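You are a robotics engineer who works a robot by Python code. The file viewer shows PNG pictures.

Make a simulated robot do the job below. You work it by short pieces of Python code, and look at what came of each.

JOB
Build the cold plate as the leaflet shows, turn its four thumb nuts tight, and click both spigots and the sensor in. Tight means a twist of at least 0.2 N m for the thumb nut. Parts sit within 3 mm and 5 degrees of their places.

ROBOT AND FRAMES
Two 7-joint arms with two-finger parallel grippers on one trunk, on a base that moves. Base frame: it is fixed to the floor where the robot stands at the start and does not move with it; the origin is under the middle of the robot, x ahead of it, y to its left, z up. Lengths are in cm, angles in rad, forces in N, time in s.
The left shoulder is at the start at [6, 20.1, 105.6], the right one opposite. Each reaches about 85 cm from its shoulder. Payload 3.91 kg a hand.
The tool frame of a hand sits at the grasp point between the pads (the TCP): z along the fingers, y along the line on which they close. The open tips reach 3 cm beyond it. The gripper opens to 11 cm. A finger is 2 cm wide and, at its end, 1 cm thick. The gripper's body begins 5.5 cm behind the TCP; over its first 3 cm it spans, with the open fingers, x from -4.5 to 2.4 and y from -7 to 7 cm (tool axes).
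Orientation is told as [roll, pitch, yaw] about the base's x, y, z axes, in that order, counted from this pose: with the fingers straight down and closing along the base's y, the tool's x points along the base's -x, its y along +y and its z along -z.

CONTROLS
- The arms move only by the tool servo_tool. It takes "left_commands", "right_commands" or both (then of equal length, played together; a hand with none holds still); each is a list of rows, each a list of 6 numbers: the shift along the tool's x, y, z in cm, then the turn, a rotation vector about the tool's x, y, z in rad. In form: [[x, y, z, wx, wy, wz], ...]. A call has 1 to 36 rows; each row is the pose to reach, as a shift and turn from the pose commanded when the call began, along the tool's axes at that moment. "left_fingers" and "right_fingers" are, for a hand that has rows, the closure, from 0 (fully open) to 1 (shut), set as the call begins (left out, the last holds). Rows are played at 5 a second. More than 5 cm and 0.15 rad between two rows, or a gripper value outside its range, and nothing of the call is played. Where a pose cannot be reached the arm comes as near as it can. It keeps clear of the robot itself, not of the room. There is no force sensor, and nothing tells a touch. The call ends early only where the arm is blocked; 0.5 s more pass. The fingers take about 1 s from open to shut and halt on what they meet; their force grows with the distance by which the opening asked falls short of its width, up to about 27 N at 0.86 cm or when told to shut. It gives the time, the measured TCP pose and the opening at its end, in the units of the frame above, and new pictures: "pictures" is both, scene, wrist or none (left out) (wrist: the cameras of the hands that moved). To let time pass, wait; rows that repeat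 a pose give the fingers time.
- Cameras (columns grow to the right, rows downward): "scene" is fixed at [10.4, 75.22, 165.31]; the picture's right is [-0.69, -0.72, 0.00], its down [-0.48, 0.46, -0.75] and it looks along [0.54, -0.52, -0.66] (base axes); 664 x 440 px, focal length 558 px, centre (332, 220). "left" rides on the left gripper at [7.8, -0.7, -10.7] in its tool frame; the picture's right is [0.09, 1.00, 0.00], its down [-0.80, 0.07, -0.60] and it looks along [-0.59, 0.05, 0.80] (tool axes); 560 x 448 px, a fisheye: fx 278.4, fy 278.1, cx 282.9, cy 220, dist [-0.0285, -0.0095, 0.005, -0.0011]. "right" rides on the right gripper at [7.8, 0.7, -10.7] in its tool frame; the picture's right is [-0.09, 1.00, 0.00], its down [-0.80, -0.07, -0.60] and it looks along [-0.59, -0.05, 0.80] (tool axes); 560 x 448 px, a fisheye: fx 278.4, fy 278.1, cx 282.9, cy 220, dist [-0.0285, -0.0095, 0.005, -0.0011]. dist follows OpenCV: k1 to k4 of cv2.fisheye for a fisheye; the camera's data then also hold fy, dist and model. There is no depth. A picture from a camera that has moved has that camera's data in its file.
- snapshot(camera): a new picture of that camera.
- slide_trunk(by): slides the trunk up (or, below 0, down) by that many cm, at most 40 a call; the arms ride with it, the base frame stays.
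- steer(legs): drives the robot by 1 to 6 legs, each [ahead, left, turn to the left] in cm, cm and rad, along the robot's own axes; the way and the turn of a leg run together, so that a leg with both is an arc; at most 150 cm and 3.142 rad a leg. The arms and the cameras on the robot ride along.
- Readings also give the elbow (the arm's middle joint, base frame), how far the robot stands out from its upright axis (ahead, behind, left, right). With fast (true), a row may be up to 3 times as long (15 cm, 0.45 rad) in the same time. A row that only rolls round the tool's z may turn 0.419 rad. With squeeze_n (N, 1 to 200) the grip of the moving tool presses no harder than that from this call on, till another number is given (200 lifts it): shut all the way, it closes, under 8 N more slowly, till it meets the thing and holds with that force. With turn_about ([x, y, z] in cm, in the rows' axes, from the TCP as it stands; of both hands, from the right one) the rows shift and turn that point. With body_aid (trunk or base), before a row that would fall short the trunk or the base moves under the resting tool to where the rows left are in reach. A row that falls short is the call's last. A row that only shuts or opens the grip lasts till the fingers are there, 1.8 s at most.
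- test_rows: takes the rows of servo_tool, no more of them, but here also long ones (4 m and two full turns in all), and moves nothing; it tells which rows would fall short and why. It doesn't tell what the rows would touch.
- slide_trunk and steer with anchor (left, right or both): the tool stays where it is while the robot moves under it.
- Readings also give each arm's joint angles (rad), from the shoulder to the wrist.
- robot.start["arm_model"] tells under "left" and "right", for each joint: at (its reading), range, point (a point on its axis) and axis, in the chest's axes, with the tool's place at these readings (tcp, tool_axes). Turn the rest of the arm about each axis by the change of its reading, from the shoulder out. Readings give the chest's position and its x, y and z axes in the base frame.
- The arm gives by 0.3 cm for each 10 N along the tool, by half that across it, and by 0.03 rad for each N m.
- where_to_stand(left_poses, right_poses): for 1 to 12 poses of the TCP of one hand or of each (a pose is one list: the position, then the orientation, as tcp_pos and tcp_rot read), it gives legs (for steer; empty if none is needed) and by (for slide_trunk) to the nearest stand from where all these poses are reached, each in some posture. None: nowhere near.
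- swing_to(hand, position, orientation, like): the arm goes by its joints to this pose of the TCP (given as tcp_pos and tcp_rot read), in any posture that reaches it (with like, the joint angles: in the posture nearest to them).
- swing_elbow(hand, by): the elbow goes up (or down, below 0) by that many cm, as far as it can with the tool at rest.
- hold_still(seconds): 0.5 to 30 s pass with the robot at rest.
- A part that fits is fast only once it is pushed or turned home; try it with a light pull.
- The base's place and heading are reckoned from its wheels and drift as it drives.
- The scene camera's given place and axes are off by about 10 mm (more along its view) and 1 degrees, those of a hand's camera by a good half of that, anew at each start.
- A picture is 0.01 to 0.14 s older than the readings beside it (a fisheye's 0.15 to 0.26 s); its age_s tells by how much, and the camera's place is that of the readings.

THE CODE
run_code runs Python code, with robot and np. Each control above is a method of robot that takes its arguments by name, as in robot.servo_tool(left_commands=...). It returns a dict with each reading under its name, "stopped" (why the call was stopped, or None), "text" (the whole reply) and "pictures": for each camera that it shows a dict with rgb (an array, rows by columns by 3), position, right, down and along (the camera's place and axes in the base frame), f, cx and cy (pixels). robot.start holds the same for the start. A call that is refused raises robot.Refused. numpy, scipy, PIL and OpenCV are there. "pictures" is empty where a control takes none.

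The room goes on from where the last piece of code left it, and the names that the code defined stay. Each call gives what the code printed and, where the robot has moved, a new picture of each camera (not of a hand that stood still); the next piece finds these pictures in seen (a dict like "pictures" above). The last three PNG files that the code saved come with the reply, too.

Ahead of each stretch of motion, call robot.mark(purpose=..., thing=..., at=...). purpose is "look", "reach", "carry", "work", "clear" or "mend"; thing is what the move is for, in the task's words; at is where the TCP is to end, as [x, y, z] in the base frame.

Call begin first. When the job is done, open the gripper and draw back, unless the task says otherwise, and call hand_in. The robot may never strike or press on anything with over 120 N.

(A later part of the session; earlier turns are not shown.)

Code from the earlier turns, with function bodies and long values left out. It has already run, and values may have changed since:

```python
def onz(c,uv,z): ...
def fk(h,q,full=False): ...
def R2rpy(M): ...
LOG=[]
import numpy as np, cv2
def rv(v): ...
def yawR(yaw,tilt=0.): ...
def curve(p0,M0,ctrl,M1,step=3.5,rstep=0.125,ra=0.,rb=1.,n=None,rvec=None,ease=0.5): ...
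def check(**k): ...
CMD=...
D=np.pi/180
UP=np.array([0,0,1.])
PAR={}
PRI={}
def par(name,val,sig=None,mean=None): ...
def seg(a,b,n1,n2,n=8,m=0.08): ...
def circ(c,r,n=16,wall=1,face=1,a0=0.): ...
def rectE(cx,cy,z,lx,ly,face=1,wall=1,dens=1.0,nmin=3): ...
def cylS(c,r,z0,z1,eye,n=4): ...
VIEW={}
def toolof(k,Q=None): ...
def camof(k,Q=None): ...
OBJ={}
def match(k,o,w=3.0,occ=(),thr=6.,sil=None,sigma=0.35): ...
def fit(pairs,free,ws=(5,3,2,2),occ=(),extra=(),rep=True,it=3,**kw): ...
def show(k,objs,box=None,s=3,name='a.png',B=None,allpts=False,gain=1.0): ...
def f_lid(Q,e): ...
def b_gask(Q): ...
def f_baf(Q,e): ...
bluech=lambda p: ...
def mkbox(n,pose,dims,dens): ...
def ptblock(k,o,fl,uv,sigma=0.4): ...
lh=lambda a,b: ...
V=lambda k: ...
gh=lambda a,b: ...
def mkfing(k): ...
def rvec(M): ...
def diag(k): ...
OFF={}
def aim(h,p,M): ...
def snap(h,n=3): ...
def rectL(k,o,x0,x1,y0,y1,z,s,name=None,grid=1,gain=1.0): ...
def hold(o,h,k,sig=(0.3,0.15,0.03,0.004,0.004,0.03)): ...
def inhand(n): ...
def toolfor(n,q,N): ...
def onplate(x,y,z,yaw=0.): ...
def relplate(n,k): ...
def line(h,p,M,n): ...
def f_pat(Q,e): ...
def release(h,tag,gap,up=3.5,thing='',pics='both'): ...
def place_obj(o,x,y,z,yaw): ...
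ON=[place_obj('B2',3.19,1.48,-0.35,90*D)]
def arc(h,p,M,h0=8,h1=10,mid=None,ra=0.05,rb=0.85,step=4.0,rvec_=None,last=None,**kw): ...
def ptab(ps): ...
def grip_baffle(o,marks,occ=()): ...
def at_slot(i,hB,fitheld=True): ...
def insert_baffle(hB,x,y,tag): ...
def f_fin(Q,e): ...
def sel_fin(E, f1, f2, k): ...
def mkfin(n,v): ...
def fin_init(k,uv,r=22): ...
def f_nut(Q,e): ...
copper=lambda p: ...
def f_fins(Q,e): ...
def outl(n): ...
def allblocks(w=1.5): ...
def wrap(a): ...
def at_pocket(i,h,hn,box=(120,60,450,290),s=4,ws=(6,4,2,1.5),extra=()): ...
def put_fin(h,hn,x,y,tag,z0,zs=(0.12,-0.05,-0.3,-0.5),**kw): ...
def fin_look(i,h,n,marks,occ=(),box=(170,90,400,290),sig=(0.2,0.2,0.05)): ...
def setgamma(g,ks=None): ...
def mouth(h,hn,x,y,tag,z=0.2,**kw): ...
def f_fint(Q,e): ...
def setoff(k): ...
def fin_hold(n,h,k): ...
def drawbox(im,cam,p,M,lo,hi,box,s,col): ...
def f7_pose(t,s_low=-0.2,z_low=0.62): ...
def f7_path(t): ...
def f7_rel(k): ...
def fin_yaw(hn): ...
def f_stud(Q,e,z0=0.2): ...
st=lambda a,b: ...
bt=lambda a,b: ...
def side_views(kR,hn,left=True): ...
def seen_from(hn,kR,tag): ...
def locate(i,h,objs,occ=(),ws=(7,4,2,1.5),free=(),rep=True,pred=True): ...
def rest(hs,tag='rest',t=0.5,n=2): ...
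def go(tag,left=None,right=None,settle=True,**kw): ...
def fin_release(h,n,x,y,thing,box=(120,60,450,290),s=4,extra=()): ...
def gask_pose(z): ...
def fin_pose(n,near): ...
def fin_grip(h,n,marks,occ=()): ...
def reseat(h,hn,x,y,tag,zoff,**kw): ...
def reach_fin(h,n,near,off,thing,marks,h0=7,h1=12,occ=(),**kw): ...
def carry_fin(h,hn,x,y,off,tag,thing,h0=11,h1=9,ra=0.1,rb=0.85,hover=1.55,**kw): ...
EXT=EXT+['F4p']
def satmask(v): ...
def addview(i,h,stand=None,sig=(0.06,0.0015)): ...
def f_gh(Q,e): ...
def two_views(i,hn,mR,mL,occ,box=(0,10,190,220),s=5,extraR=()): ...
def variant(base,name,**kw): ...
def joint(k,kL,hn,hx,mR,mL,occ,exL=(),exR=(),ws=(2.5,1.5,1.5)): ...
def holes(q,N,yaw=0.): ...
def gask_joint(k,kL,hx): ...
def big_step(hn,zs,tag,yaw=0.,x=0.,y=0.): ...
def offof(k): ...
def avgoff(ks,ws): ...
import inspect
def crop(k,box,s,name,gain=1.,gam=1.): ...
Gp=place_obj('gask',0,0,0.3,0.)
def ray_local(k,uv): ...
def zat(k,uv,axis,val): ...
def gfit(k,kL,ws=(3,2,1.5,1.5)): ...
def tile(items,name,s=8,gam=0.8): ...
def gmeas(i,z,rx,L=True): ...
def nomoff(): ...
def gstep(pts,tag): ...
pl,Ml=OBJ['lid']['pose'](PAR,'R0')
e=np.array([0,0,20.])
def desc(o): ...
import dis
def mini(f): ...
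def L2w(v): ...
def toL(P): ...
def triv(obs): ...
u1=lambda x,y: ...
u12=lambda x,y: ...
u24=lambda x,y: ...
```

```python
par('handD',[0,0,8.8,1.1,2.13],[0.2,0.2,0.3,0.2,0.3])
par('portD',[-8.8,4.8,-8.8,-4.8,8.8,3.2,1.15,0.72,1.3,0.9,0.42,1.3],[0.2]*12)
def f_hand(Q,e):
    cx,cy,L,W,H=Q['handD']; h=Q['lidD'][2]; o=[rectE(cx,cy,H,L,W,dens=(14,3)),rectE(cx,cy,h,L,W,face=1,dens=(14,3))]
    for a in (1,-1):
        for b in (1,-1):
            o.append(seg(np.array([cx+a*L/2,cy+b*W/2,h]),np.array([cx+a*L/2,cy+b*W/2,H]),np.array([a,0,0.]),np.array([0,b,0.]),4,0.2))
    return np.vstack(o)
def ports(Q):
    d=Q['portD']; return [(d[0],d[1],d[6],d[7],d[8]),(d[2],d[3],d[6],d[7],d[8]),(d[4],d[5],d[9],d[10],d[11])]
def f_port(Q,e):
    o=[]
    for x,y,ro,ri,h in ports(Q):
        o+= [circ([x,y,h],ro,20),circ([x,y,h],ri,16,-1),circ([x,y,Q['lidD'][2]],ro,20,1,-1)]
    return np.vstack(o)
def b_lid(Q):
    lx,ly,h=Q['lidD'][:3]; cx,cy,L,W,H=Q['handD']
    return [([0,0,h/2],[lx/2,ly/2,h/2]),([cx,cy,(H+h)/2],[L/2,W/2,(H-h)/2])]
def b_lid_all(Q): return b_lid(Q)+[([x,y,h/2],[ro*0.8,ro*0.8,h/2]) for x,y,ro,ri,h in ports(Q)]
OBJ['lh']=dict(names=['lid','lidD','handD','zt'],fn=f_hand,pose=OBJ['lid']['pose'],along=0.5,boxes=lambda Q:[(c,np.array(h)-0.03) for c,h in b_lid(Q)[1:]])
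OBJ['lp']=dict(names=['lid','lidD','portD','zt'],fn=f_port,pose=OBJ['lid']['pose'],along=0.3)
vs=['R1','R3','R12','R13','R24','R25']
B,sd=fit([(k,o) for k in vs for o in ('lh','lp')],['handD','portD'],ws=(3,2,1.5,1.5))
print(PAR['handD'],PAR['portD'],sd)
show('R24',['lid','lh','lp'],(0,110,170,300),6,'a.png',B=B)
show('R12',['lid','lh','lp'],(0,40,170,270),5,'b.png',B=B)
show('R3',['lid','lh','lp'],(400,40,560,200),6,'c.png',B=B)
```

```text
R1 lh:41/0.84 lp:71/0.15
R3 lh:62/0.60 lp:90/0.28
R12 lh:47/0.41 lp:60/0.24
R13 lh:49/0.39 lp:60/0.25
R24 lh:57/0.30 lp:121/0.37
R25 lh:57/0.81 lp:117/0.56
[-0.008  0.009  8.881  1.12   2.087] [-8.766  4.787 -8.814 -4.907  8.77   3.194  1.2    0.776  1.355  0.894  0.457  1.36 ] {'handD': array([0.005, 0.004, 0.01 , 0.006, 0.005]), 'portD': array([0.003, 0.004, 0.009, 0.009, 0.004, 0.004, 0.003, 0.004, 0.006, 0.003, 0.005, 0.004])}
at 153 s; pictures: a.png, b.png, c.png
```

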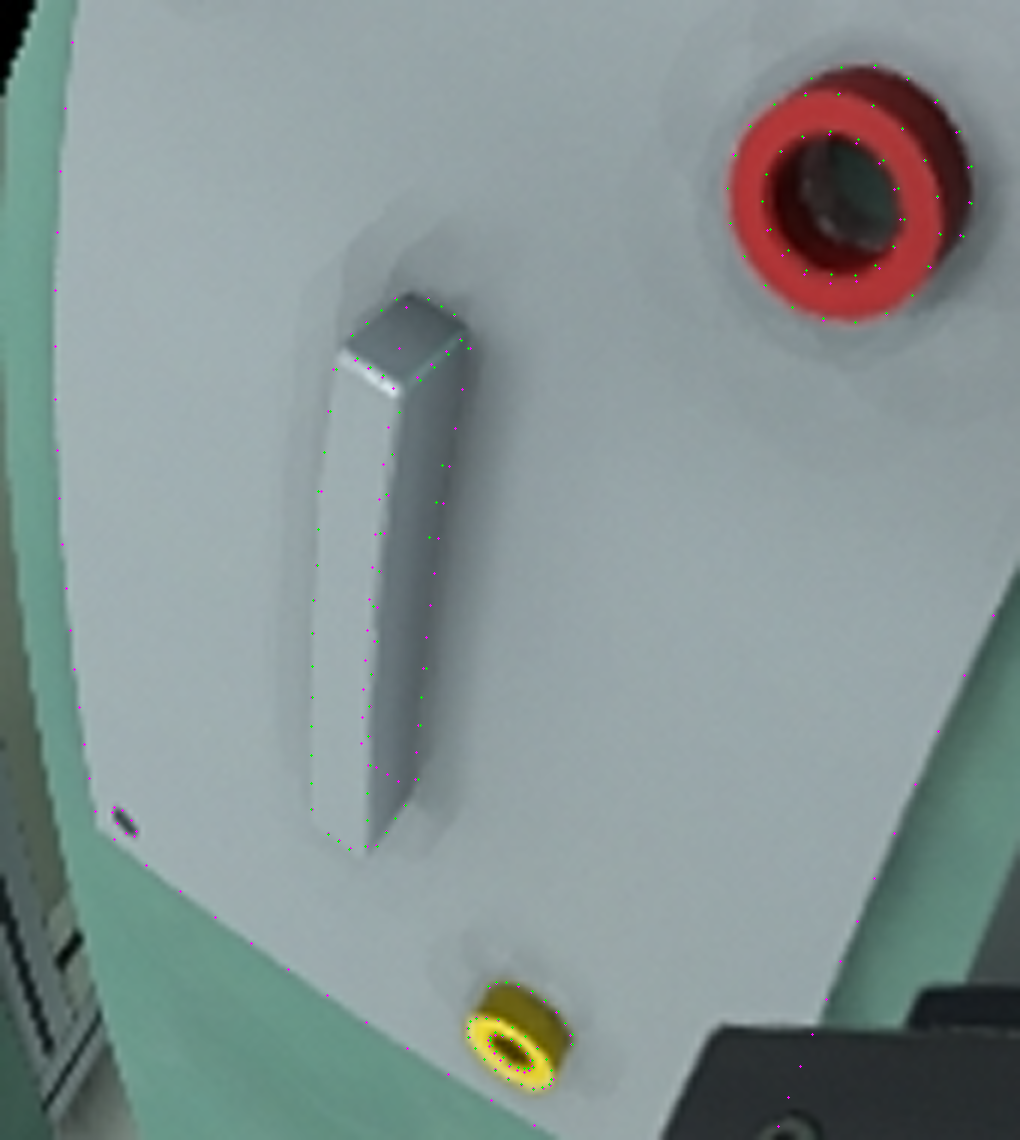

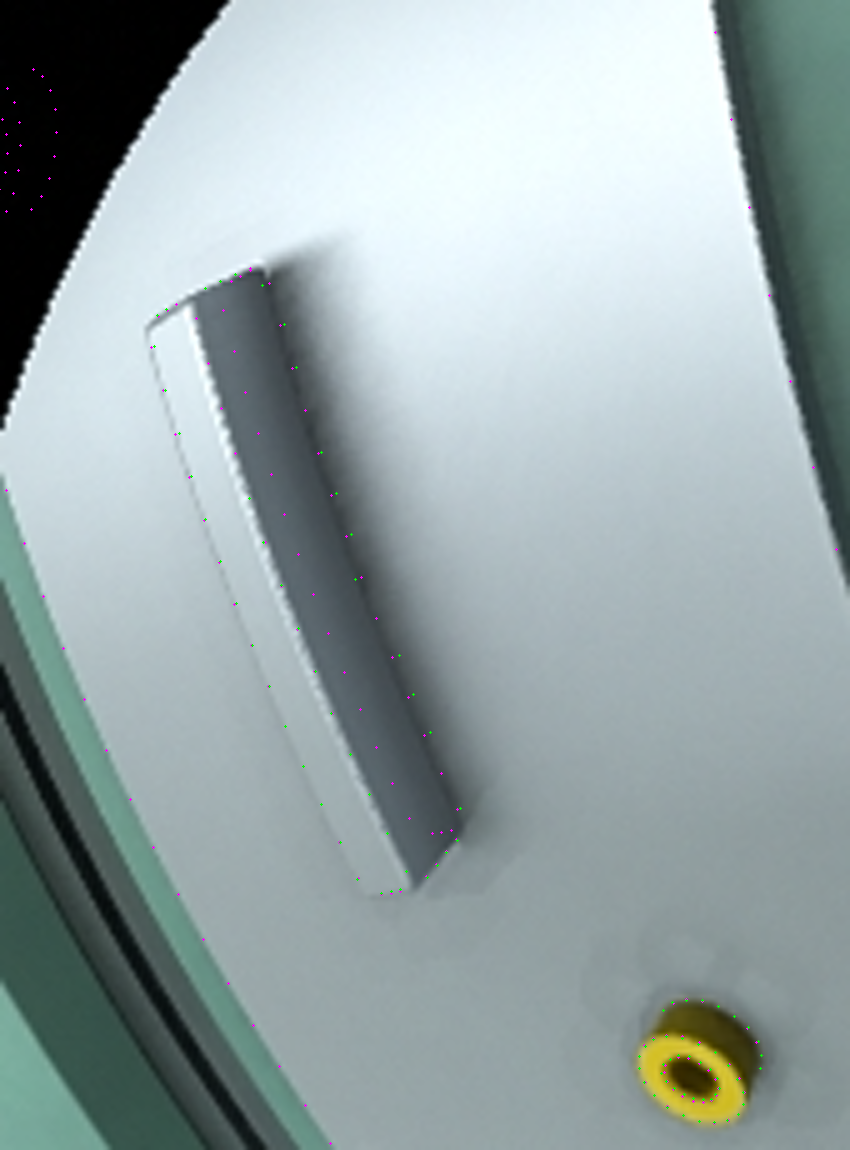

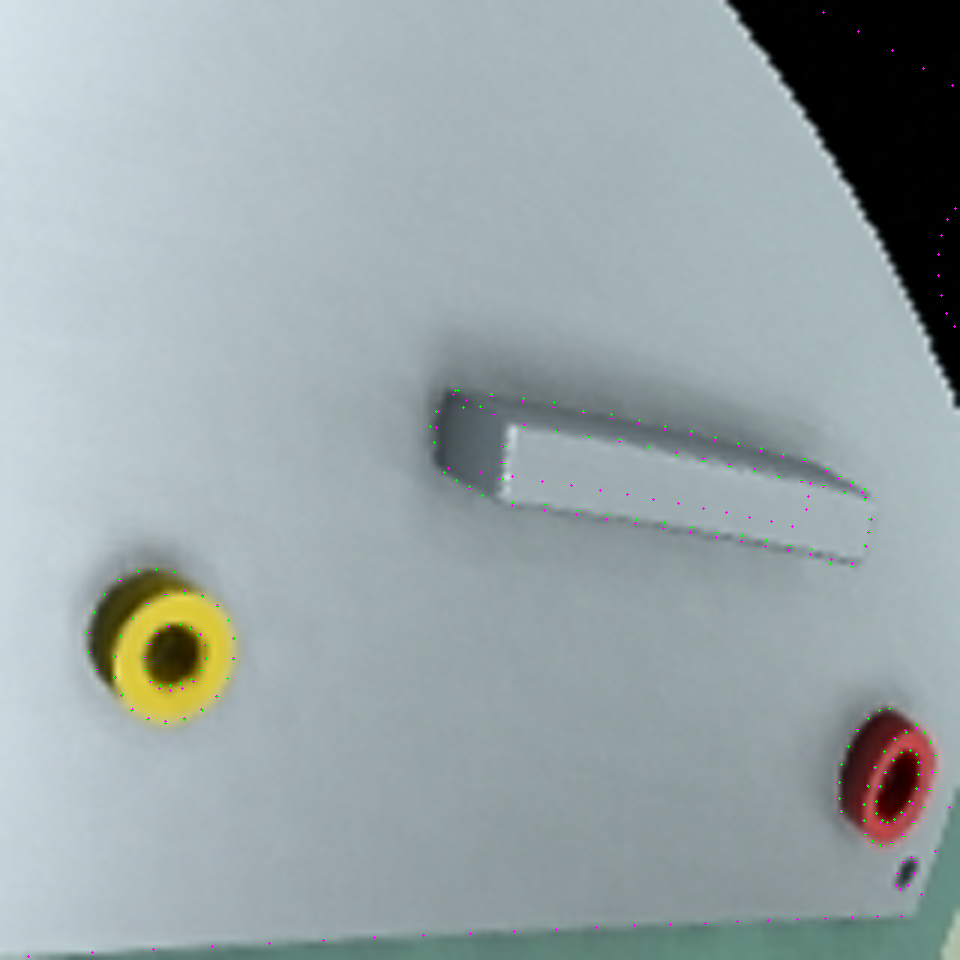

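```python
print([a for a in LOG[89]['r'].keys()])
for k in VIEW:
    if k[0]=='R' and 'n'+k in PAR and k[1:].isdigit() and int(k[1:])>=14:
        v=VIEW[k]; p,M=toolof(k); q=LOG[v['i']]['r'].get('right_joints',LOG[v['i']]['r'].get('right_joint_angles'))
        print(k,LOG[v['i']]['tag'],np.round(p,0),'q7',None if q is None else round(q[6],2),'true-read',np.round(p-v['pr'],2),np.round(rvec(M@v['Mr'].T)*1e3,1))
mini(arc); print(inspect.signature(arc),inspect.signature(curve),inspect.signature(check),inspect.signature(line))
```

```text
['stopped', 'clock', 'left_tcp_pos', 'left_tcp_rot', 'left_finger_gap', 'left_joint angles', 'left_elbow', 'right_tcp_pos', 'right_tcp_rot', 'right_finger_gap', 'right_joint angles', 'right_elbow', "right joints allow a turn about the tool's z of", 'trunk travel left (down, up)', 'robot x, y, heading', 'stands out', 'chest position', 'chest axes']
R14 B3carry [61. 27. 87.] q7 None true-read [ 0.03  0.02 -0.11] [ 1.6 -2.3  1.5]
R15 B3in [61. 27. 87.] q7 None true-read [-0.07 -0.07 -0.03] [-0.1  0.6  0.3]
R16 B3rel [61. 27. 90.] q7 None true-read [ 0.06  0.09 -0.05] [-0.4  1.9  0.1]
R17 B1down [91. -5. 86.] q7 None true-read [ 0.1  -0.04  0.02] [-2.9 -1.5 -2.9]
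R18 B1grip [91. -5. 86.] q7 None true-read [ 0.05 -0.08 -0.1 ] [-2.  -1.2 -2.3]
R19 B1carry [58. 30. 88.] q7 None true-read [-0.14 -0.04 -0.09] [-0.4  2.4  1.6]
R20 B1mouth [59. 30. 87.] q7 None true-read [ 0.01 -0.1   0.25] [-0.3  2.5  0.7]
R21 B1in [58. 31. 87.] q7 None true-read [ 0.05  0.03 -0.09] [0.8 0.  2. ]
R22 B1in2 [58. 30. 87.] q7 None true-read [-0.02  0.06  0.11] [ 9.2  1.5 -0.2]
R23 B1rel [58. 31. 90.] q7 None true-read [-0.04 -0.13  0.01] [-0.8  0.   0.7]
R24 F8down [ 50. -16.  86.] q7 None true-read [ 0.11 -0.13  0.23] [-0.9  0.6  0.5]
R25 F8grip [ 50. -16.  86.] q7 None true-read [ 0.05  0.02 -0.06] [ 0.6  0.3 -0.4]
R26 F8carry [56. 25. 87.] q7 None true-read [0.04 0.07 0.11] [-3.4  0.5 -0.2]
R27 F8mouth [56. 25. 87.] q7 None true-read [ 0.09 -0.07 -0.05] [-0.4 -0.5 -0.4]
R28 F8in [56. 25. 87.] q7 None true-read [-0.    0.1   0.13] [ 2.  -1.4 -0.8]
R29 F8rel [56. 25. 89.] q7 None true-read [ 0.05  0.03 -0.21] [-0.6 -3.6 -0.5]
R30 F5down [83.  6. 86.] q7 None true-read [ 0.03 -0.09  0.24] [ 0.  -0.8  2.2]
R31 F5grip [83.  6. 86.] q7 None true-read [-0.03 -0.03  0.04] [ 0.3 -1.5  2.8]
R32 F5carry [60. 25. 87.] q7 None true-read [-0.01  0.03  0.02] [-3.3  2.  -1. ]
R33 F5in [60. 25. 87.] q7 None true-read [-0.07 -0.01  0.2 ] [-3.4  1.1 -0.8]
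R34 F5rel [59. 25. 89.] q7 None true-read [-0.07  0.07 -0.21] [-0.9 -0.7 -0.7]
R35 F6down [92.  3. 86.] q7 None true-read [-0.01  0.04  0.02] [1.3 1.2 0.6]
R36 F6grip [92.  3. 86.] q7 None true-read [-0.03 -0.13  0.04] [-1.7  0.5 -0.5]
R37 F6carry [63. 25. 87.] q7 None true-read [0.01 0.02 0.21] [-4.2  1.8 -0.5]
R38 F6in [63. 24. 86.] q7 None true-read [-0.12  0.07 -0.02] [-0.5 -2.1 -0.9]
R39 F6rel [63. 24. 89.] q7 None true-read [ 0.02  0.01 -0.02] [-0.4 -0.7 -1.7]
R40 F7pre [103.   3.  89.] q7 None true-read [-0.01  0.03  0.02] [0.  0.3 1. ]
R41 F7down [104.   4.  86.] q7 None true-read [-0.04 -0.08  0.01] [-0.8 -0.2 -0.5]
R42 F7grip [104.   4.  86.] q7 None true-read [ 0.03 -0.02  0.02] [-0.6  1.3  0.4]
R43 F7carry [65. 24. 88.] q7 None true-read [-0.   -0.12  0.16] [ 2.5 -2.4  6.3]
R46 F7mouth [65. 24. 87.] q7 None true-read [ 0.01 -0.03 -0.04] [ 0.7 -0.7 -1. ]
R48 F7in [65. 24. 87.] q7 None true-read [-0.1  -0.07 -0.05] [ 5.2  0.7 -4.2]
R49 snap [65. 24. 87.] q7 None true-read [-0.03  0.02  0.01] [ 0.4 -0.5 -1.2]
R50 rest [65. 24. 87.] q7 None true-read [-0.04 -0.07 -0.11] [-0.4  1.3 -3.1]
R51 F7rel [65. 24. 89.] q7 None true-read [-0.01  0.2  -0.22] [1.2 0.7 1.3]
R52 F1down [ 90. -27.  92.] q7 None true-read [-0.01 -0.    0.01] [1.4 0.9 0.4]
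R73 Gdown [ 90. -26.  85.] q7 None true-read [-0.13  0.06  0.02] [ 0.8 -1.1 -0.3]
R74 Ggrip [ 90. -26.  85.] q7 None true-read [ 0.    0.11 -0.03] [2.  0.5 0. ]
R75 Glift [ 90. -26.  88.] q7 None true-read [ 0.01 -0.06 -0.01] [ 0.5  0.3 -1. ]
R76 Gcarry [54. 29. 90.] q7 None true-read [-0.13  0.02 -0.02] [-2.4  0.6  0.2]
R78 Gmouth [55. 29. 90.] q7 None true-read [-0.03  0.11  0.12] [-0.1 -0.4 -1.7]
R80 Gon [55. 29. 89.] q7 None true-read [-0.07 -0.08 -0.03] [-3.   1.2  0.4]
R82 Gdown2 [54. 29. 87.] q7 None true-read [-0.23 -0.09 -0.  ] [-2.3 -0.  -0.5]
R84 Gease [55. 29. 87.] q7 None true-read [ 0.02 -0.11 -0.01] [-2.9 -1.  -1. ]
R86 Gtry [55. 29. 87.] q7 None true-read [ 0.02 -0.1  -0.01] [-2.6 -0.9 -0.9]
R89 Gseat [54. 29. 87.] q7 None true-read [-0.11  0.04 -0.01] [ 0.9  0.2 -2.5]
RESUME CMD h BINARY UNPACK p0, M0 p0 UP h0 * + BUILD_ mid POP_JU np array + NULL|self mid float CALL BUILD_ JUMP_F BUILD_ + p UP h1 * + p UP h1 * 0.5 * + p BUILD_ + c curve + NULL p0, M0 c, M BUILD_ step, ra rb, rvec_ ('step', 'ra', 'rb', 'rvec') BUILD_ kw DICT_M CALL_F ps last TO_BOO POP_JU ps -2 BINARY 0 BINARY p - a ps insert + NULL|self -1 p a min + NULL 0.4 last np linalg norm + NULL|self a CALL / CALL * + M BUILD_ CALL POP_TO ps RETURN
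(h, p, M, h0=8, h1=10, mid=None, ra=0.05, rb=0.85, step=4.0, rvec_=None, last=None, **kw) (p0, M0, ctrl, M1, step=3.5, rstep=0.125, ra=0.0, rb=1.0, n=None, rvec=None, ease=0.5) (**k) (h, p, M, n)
at 153 s; pictures: none, as the robot has not moved
```

```python
nomoff()
i=release('right','Grel',2.8,up=4.0,thing='gasket',pics='wrist')
k,B,sd=locate(i,'right',['plate','pat']+EXT,occ=ON+[Gp],ws=(6,4,3,2,1.5))
kL=snap('left',3); PAR['n'+kL]=PAR['nL90'].copy()
par(Gp,[0,0,0,0,0,0],[0.3,0.3,0.4,0.03,0.03,0.02])
Bs=gfit(k,kL,ws=(4,3,2,1.5,1.5))
show(k,[Gp,'stud'],(0,0,560,300),2,'b.png',B=Bs,gain=1.5)
kGl=kL
OFF['right']=(np.array([-0.1,0.0,0.1]),np.eye(3))
yl=PAR['lid'][2]
pg=L2w([0,0,0.564+0.15+2.99]); Mg=yawR(yl)
ps=arc('right',*aim('right',pg+UP*0.5,Mg),h0=5,h1=9,last=0.6)
print(len(ps)); print(ptab(ps) if 0 else np.round([p for p,M in ps],1))
print(check(right=ps))
```

```text
off [-0.135  0.054  0.056] [-0.004  0.003 -0.003]
91 Grel right n 5 tcp [54.52 29.27 90.4 ] rot [ 0.003 -0.007  1.504] err [-0.103  0.048  0.114] [ 0.     0.005 -0.002] gap 2.82 q [-0.82, 1.058, 0.291, 1.525, -0.539, 0.958, -0.098] zc 105.67
R91 plate:10/0.20 pat:34/0.22 stud:11/0.69 B1p:27/0.46 B2p:49/0.21 B3p:51/0.29 F8p:59/0.32 F5p:57/0.24 F6p:58/0.13 F7p:57/0.14 F1p:18/0.47 F2p:28/0.23 F3p:58/0.20 F4p:58/0.13
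R91 true- cam [-0.2   0.   -0.14] [-1.5  1.6  2.4] | read [-0.11 -0.13 -0.15] [-1.1  0.6  1.3] | cmd [-0.22 -0.09 -0.04] [-0.6  5.5 -1.1]
[('R91', 'plate', 10, 0.23), ('R91', 'pat', 34, 0.16), ('R91', 'stud', 11, 0.71), ('R91', 'B1p', 27, 0.46), ('R91', 'B2p', 49, 0.23), ('R91', 'B3p', 51, 0.26), ('R91', 'F8p', 59, 0.34), ('R91', 'F5p', 57, 0.22), ('R91', 'F6p', 58, 0.13), ('R91', 'F7p', 57, 0.14), ('R91', 'F1p', 18, 0.48), ('R91', 'F2p', 28, 0.22), ('R91', 'F3p', 58, 0.2), ('R91', 'F4p', 58, 0.13), ('R91', 'gaskp', 72, 0.16), ('L92', 'plate', 23, 0.34), ('L92', 'rack', 47, 0.13), ('L92', 'N1', 36, 0.26), ('L92', 'stud', 21, 0.72), ('L92', 'B1p', 35, 0.42), ('L92', 'B2p', 49, 0.29), ('L92', 'B3p', 40, 0.29), ('L92', 'gaskp', 63, 0.23)]
[-0.056 -0.009  0.063 -0.002 -0.002  0.005] [0.006 0.008 0.016 0.001 0.002 0.001]
  [[-0.11, 0.03, 0.06], [0.0, 0.03, 0.1]]
  [[-0.11, -0.04, 0.03], [0.0, -0.04, 0.07]]
20
[[ 54.8  27.1  91.7]
 [ 55.1  24.2  92.4]
 [ 55.4  21.   92.8]
 [ 55.7  17.5  93.2]
 [ 56.   13.9  93.4]
 [ 56.3  10.4  93.6]
 [ 56.6   7.1  93.7]
 [ 57.    3.7  93.7]
 [ 57.3   0.4  93.7]
 [ 57.6  -2.9  93.6]
 [ 57.9  -6.4  93.5]
 [ 58.2  -9.9  93.3]
 [ 58.5 -13.7  93.1]
 [ 58.9 -17.6  92.7]
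 [ 59.2 -21.2  92.1]
 [ 59.5 -24.6  91.4]
 [ 59.8 -27.7  90.4]
 [ 60.  -30.1  88.7]
 [ 60.1 -30.6  86.7]
 [ 60.1 -30.7  86.2]]
every row is in reach
at 155 s; pictures: scene, right, b.png
```

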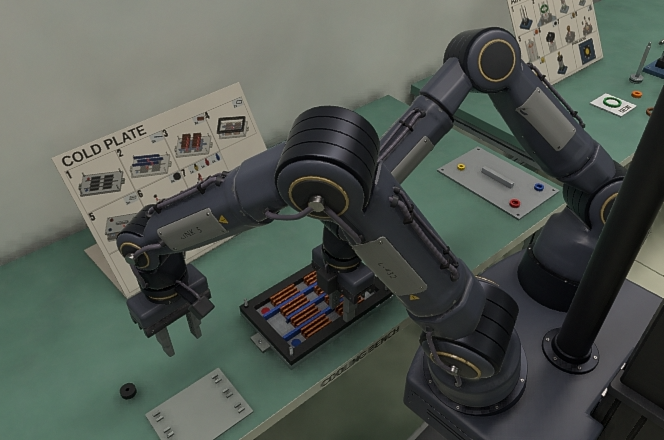

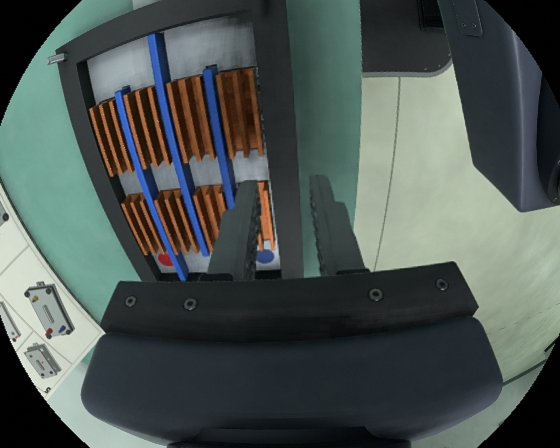

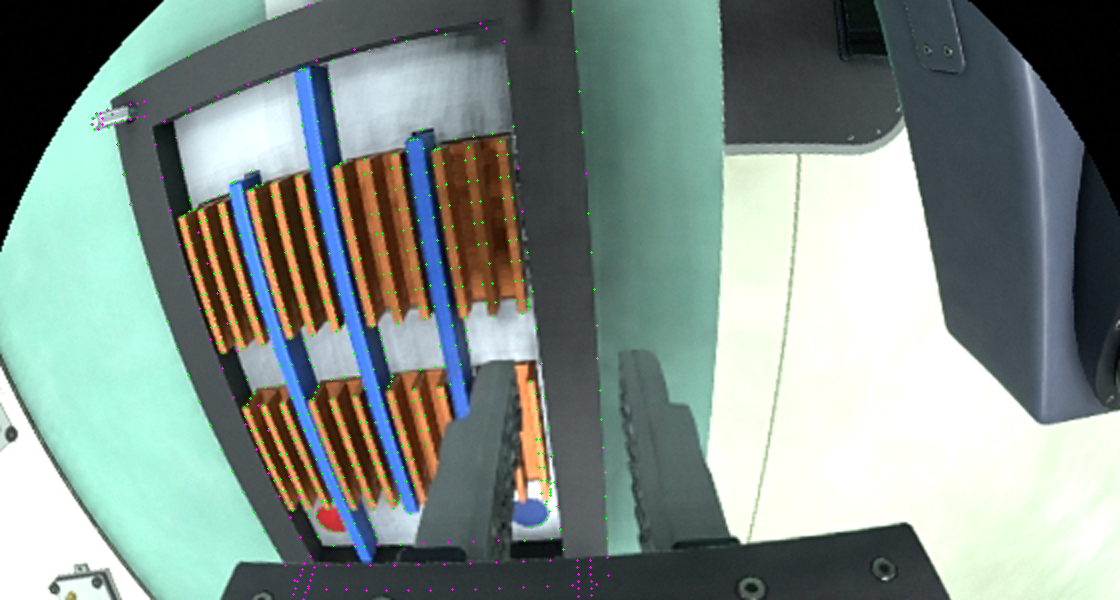

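```python
pq,Nq=onplate(0,0,1.4,-90*D)
Mplace=Nq@Ml.T@Mg; pplace=pq+Nq@np.array([0,0,3.7])
t=[ps[5],ps[10],ps[15],ps[-1]]+[(pg*(1-s)+pplace*s+UP*6,yawR(yl-90*D*s)) for s in (0.1,0.3,0.5,0.7,0.9,1.0)]+[(pplace,Mplace)]
print(pplace,R2rpy(Mplace)); print(check(right=t))
robot.mark(purpose='reach',thing='lid, by its handle',at=[float(v) for v in pg])
i=go('Ldown',right=ps,rf=3.4)
k,B,sd=locate(i,'right',['lid','lh','lp'],ws=(7,5,3,2,1.5))
show(k,['lid','lh','lp'],(0,0,560,300),2,'a.png',B=B)
p,M=toolof(k); print(toL(p),rvec(Ml.T@M@yawR(0).T))
```

```text
[61.595 28.664 88.405] [ 0.     0.    -1.644]
right hand would fall short: row 11 (row 11: joint 7 at its end (1 is at the shoulder); short by 1.9 cm and 0.017 rad; another posture of the arm reaches the last pose; with body_aid the robot looks for a place from which the rows are in reach)
93 Ldown right n 21 tcp [ 60.28 -30.55  86.08] rot [-0.002  0.    -0.076] err [ 0.181  0.197 -0.071] [-0.002  0.    -0.   ] gap 3.42 q [0.278, 0.449, -0.328, 1.979, -0.295, 0.562, -0.243] zc 105.56
R93 lid:41/0.11 lh:56/0.94 lp:66/0.38
R93 true- cam [ 0.13 -0.23  0.01] [0.3 1.6 1.5] | read [ 0.02 -0.11 -0.13] [ 0.4  1.1 -0.8] | cmd [ 0.2   0.09 -0.2 ] [-1.6  1.3 -1.2]
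[0.292 0.112 3.9  ] [-0.002  0.001 -0.001]
at 160 s; pictures: scene, right, a.png
```

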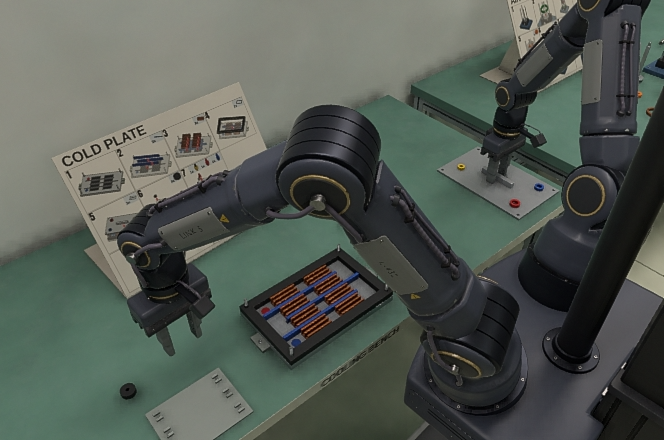

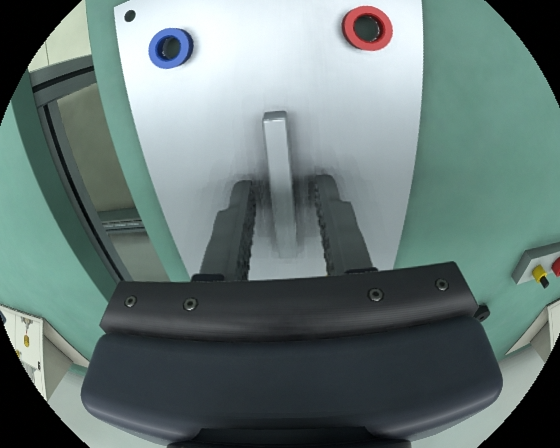

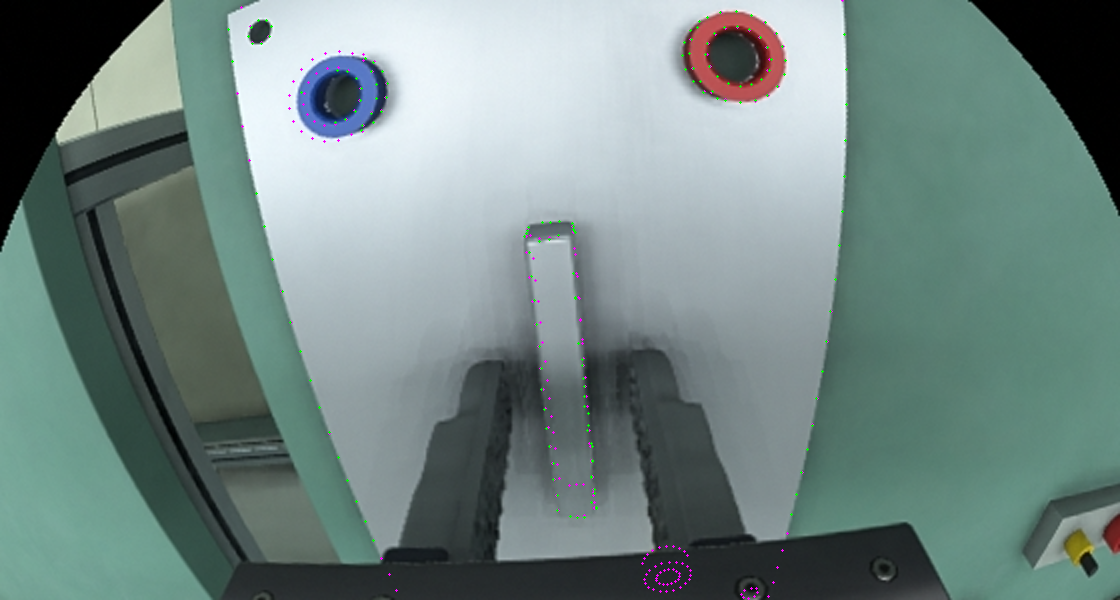

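```python
am=robot.start['arm_model']['right']
print({a:(am[a] if a!='joints' else [(j['at'],j['range']) for j in am[a]]) for a in am} if isinstance(am,dict) else am)
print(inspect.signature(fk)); mini(fk)
r=LOG[93]['r']; print({a:r[a] for a in r if 'right' in a or 'trunk' in a or 'chest' in a}); print({a:LOG[89]['r'][a] for a in r if 'right' in a})
```

```text
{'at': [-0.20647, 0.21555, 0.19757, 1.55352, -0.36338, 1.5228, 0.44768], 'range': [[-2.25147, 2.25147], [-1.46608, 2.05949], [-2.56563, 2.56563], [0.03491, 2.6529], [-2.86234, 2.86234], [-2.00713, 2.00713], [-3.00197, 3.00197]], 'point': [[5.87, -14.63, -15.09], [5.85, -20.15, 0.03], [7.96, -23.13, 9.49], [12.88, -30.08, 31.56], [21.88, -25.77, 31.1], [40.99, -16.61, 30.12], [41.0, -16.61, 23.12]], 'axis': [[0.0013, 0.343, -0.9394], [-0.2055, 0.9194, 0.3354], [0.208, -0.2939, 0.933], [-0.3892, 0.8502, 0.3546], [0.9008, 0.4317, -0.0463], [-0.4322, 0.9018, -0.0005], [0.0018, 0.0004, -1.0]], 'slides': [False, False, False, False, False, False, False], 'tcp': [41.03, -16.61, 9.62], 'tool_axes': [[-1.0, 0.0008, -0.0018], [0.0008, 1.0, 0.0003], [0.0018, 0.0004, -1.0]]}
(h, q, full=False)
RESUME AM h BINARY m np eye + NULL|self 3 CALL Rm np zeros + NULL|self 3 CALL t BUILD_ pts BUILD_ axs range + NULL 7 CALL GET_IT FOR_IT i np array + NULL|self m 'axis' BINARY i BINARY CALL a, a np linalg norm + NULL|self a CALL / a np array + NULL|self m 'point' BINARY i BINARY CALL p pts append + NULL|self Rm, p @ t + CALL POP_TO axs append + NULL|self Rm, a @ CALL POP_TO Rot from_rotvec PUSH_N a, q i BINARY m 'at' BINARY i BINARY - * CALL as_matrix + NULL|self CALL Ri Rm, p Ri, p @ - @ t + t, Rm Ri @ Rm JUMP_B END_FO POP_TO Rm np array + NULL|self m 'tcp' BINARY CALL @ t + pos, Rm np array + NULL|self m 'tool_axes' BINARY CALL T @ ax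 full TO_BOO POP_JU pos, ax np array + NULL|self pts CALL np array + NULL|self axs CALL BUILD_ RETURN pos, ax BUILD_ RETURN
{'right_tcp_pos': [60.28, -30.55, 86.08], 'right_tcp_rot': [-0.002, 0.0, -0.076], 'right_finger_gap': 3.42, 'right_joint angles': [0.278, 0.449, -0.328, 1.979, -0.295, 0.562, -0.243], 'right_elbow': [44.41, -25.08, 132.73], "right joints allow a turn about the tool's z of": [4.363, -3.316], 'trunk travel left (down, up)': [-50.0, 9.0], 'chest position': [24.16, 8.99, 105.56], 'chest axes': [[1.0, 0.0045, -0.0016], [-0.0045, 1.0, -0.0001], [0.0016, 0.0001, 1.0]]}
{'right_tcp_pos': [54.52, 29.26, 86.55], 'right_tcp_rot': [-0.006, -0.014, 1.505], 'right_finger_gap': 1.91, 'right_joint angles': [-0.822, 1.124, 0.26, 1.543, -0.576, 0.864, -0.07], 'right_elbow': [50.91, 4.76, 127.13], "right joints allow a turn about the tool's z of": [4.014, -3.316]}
at 160 s; pictures: none, as the robot has not moved
```

```python
from scipy.optimize import least_squares
def chest(r): return np.array(r['chest position']),np.array(r['chest axes']).T
def ikfam(h,p,M,q0,q3s,r=None,dz=0.):
    cp,cM=chest(r or LOG[-1]['r']); cp=cp+UP*dz; out=[]
    q=np.array(q0,float)
    for q3 in q3s:
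        def res(x):
            qq=np.insert(x,2,q3); a,A=fk(h,qq); return np.r_[(cp+cM@a-p),30*rvec(cM@A@M.T)]
        s=least_squares(res,np.delete(q,2)); q=np.insert(s.x,2,q3); a,A,pts,axs=fk(h,q,True)
        out.append((q.copy(),cp+cM@pts[3],s.cost))
    return out
for q,el,c in ikfam('right',pplace,Mplace,[-0.8,1.1,0.26,1.5,-0.5,0.86,3.0],[0.8,0.6,0.4,0.26,0.1,-0.1,-0.3,-0.5]): print(q.round(2),el.round(1),round(c,4))
pl_up=pplace+UP*2.6
ps=curve(CMD['right'][0],CMD['right'][1],[CMD['right'][0]+UP*9,pl_up+UP*6,pl_up],Mplace,step=3.5,ra=0.1,rb=0.85)+[(pplace,Mplace)]
print(len(ps),check(right=ps))
```

```text
[-0.43  1.32  0.8   1.35 -1.09  1.27  3.16] [ 59.9  -1.1 118.1] 0.0
[-0.53  1.24  0.6   1.35 -0.89  1.16  3.08] [ 57.6   0.4 121.4] 0.0
[-0.64  1.18  0.4   1.35 -0.7   1.07  2.98] [ 55.1   2.2 124. ] 0.0
[-0.72  1.16  0.26  1.35 -0.55  1.01  2.89] [ 53.2   3.5 125.4] 0.0
[-0.82  1.14  0.1   1.35 -0.38  0.97  2.79] [ 51.    5.2 126.5] 0.0
[-0.94  1.14 -0.1   1.35 -0.16  0.94  2.65] [ 48.1   7.4 127.3] 0.0
[-1.06  1.16 -0.3   1.35  0.07  0.93  2.5 ] [ 45.1   9.8 127.5] 0.0
[-1.18  1.21 -0.5   1.35  0.31  0.96  2.34] [ 42.1  12.2 126.9] 0.0
22 every row is in reach
at 160 s; pictures: scene
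```

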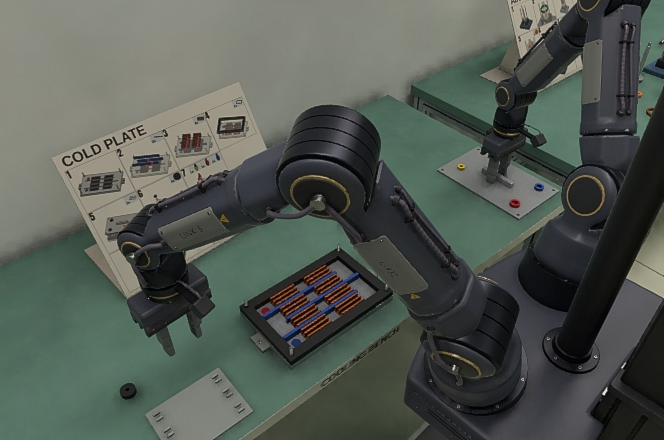

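```python
PAR['portD'][2:4]=[-8.8,-4.8]; PRI['portD']=(PAR['portD'].copy(),PRI['portD'][1])
B,sd=fit([(k,o) for k in ['R3','R12','R24','R93'] for o in ('lid','lp')],['portD','nR93'],ws=(3,2,1.5,1.5))
print(PAR['portD']); setoff('R93'); o=OFF['right'][0]; OFF['right']=(np.array([o[0]-0.05,o[1],-0.1]),OFF['right'][1])
robot.mark(purpose='reach',thing='lid, by its handle',at=[float(v) for v in pg])
a=aim('right',L2w([-0.04,0,3.74]),Mg)
i=go('Lgrip',right=[a,a,a,a],rf=0)
k,B,sd=locate(i,'right',['lid','lp'],ws=(5,3,2,1.5))
p,M=toolof(k); print(toL(p),rvec(Ml.T@M@yawR(0).T))
show(k,['lid','lh','lp'],(0,0,560,300),2,'a.png',B=B)
kg=k
```

```text
R3 lid:70/0.15 lp:90/0.27
R12 lid:49/0.07 lp:60/0.32
R24 lid:74/0.16 lp:120/0.33
R93 lid:42/0.10 lp:67/0.23
[-8.782  4.799 -8.817 -4.892  8.767  3.195  1.197  0.79   1.353  0.897  0.456  1.349]
94 Lgrip right n 5 tcp [ 59.78 -30.8   85.78] rot [-0.002  0.002 -0.076] err [-0.04   0.049 -0.107] [-0.003  0.003 -0.002] gap 1.18 q [0.288, 0.449, -0.328, 1.988, -0.295, 0.553, -0.251] zc 105.56
R94 lid:25/0.08 lp:46/0.29
R94 true- cam [ 0.07 -0.05 -0.01] [1.2 0.5 0.1] | read [ 0.16  0.06 -0.08] [ 0.   0.6 -1.1] | cmd [ 0.12  0.11 -0.19] [-3.   3.1 -2.7]
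[-0.056  0.007  3.651] [-0.002  0.003 -0.002]
at 161 s; pictures: scene, right, a.png
```

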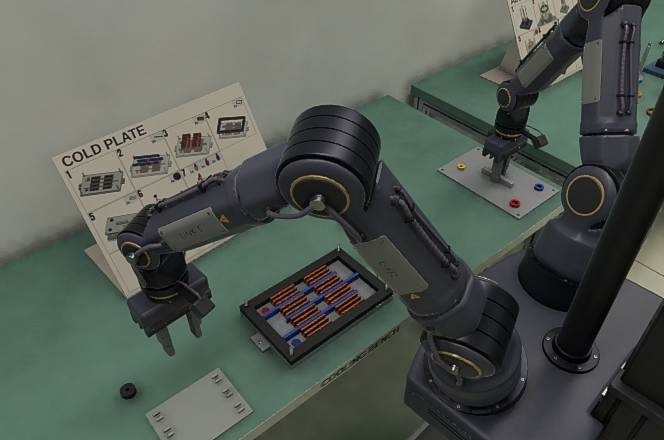

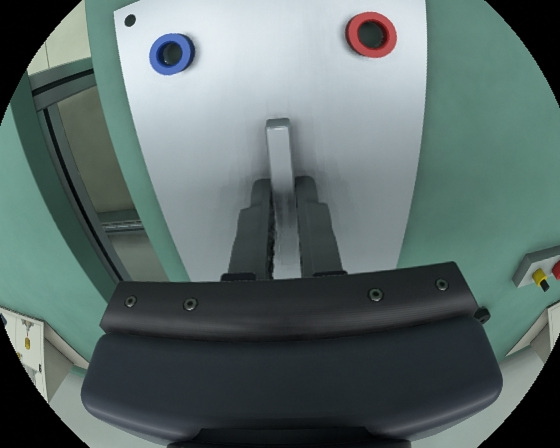

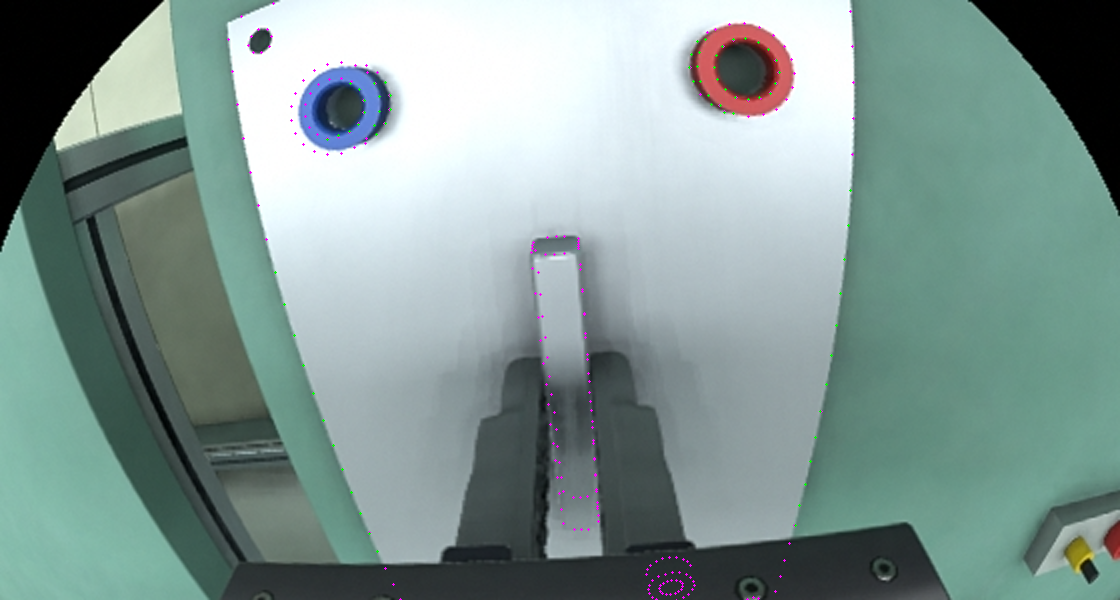

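```python
par('portD',[-8.782,4.8,-8.8,-4.8,8.767,3.195,1.197,0.79,1.35,0.897,0.456,1.35,1.05,0.62],[0.2]*14)
def ports(Q):
    d=Q['portD']; return [(d[0],d[1],d[6],d[7],d[8]),(d[2],d[3],d[12],d[13],d[8]),(d[4],d[5],d[9],d[10],d[11])]
B,sd=fit([(k,o) for k in ['R1','R3','R12','R24','R93','R94'] for o in ('lid','lp')],['portD','nR93','nR94'],ws=(3,2,1.5,1.5))
print(PAR['portD'])
show('R94',['lid','lp'],(100,0,440,120),4,'a.png',B=B)
def f_lidall(Q,e): return np.vstack([f_lid(Q,e),f_port(Q,e)])
OBJ['lid0']=OBJ['lid']
OBJ['lid']=dict(OBJ['lid0'],fn=f_lidall,names=['lid','lidD','portD','zt'],boxes=b_lid,along=0.4)
hL=hold('lid','right','R94',sig=(0.1,0.1,0.1,0.01,0.02,0.01)); print(hL,PAR[hL],inhand(hL))
OFF['right']=(np.array([-0.12,0.03,-0.05]),rv([-0.002,0.002,-0.002]))
pT,MT=aim('right',*toolfor(hL,*onplate(0,0,4.4,-90*D)))
p0,M0=CMD['right']
ps=curve(p0,M0,[p0+UP*8,p0+UP*13+np.array([-1,4,0]),(p0+pT)/2*np.array([1,1,0])+np.array([-1,0,98]),pT+UP*7+np.array([0,-3,0]),pT+UP*3,pT],MT,step=3.2,ra=0.15,rb=0.8)
print(len(ps)); 
for p,M in ps: print(p.round(1),np.round(R2rpy(M),2))
print(check(right=ps))
```

```text
R1 lid:73/0.10 lp:72/0.13
R3 lid:70/0.15 lp:90/0.26
R12 lid:49/0.07 lp:60/0.29
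R24 lid:74/0.16 lp:131/0.22
R93 lid:42/0.10 lp:74/0.17
R94 lid:25/0.11 lp:57/0.15
[-8.782  4.801 -8.777 -4.781  8.768  3.195  1.198  0.793  1.359  0.896  0.457  1.35   1.098  0.697]
lidh [-0.062 -0.004  3.648  0.     0.     0.   ] (array([-0.062, -0.004,  3.648]), array([[-1.   ,  0.001,  0.002],
       [ 0.001,  1.   , -0.003],
       [-0.002, -0.003, -1.   ]]))
24
[ 59.8 -30.7  88. ] [ 0.   -0.   -0.07]
[ 59.7 -30.   90.2] [ 0.   -0.   -0.07]
[ 59.6 -28.4  92.1] [ 0.   -0.   -0.07]
[ 59.6 -26.2  93.6] [ 0.   -0.   -0.07]
[ 59.6 -23.6  94.6] [ 0.   -0.   -0.12]
[ 59.6 -20.8  95.4] [ 0.   0.  -0.2]
[ 59.7 -17.8  96. ] [ 0.   0.  -0.3]
[ 59.7 -14.7  96.5] [ 0.    0.   -0.42]
[ 59.8 -11.7  96.8] [ 0.    0.   -0.54]
[59.9 -8.7 97. ] [ 0.    0.   -0.67]
[60.  -5.9 97.2] [ 0.   0.  -0.8]
[60.1 -3.  97.3] [ 0.    0.   -0.92]
[60.3 -0.1 97.3] [ 0.    0.   -1.05]
[60.4  2.8 97.3] [ 0.    0.   -1.18]
[60.5  6.  97.2] [ 0.    0.   -1.31]
[60.7  9.2 97.1] [-0.    0.   -1.43]
[60.9 12.3 96.9] [-0.    0.   -1.53]
[61.  15.3 96.6] [-0.   0.  -1.6]
[61.2 18.2 96.3] [-0.    0.   -1.64]
[61.3 20.9 95.8] [-0.    0.   -1.64]
[61.5 23.5 95.3] [-0.    0.   -1.64]
[61.6 25.9 94.5] [-0.    0.   -1.64]
[61.7 27.9 93.3] [-0.    0.   -1.64]
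[61.7 28.7 91.4] [-0.    0.   -1.64]
every row is in reach
at 161 s; pictures: scene, a.png
```

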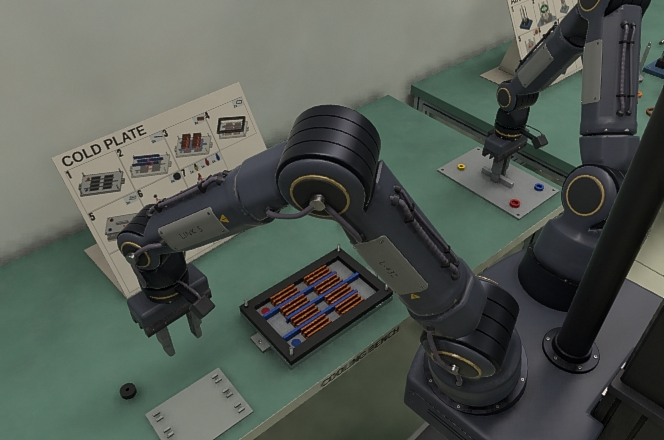

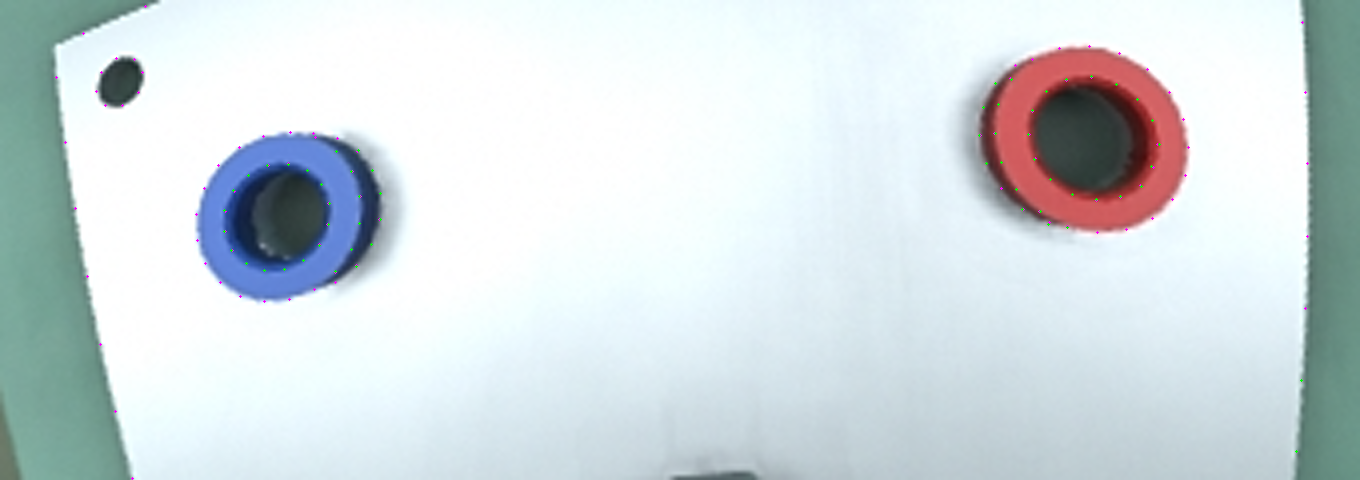

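```python
robot.mark(purpose='carry',thing='lid onto the studs',at=[61.6,28.7,88.4])
i=go('Llift',right=[(p0+UP*0.7,M0),(p0+UP*2.2,M0)],pics='wrist')
k=addview('right',i) if 0 else None
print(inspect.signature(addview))
k,B,sd=locate(i,'right',[hL],free=[hL],ws=(5,3,2,1.5))
print(PAR[hL],sd[hL])
if np.abs(PAR[hL][3:]).max()<0.02 and abs(PAR[hL][2]-3.65)<0.15:
    OFF['right']=(np.array([-0.12,0.03,-0.05]),rv([-0.002,0.002,-0.002]))
    pT,MT=aim('right',*toolfor(hL,*onplate(0,0,4.3,-90*D)))
    p1,M1=CMD['right']
    ps=curve(p1,M1,[p1+UP*6,p0+UP*13+np.array([-1,4,0]),(p0+pT)/2*np.array([1,1,0])+np.array([-1,0,98]),pT+UP*7+np.array([0,-3,0]),pT+UP*3,pT],MT,step=3.2,ra=0.12,rb=0.8)
    ps.insert(-1,(pT+UP*0.6+np.array([0,-0.1,0]),MT))
    t=check(right=ps); print(t)
    if 'every row' in str(t):
        i=go('Lcarry',right=ps)
        kL=snap('left',3); crop(kL,(0,0,190,230),5,'b.png')
```

```text
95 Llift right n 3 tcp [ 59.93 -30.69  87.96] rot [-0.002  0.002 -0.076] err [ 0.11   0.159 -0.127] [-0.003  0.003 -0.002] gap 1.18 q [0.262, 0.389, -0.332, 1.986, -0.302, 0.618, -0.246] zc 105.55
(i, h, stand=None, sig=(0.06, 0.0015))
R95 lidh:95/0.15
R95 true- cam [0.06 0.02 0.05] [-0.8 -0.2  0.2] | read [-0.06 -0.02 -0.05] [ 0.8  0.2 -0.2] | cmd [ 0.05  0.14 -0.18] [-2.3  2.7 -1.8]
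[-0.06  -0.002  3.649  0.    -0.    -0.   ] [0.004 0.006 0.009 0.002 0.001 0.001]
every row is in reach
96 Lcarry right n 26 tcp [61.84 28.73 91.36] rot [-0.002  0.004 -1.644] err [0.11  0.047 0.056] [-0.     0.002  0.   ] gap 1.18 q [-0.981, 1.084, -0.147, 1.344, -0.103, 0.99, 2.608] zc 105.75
at 168 s; pictures: scene, right, b.png
```

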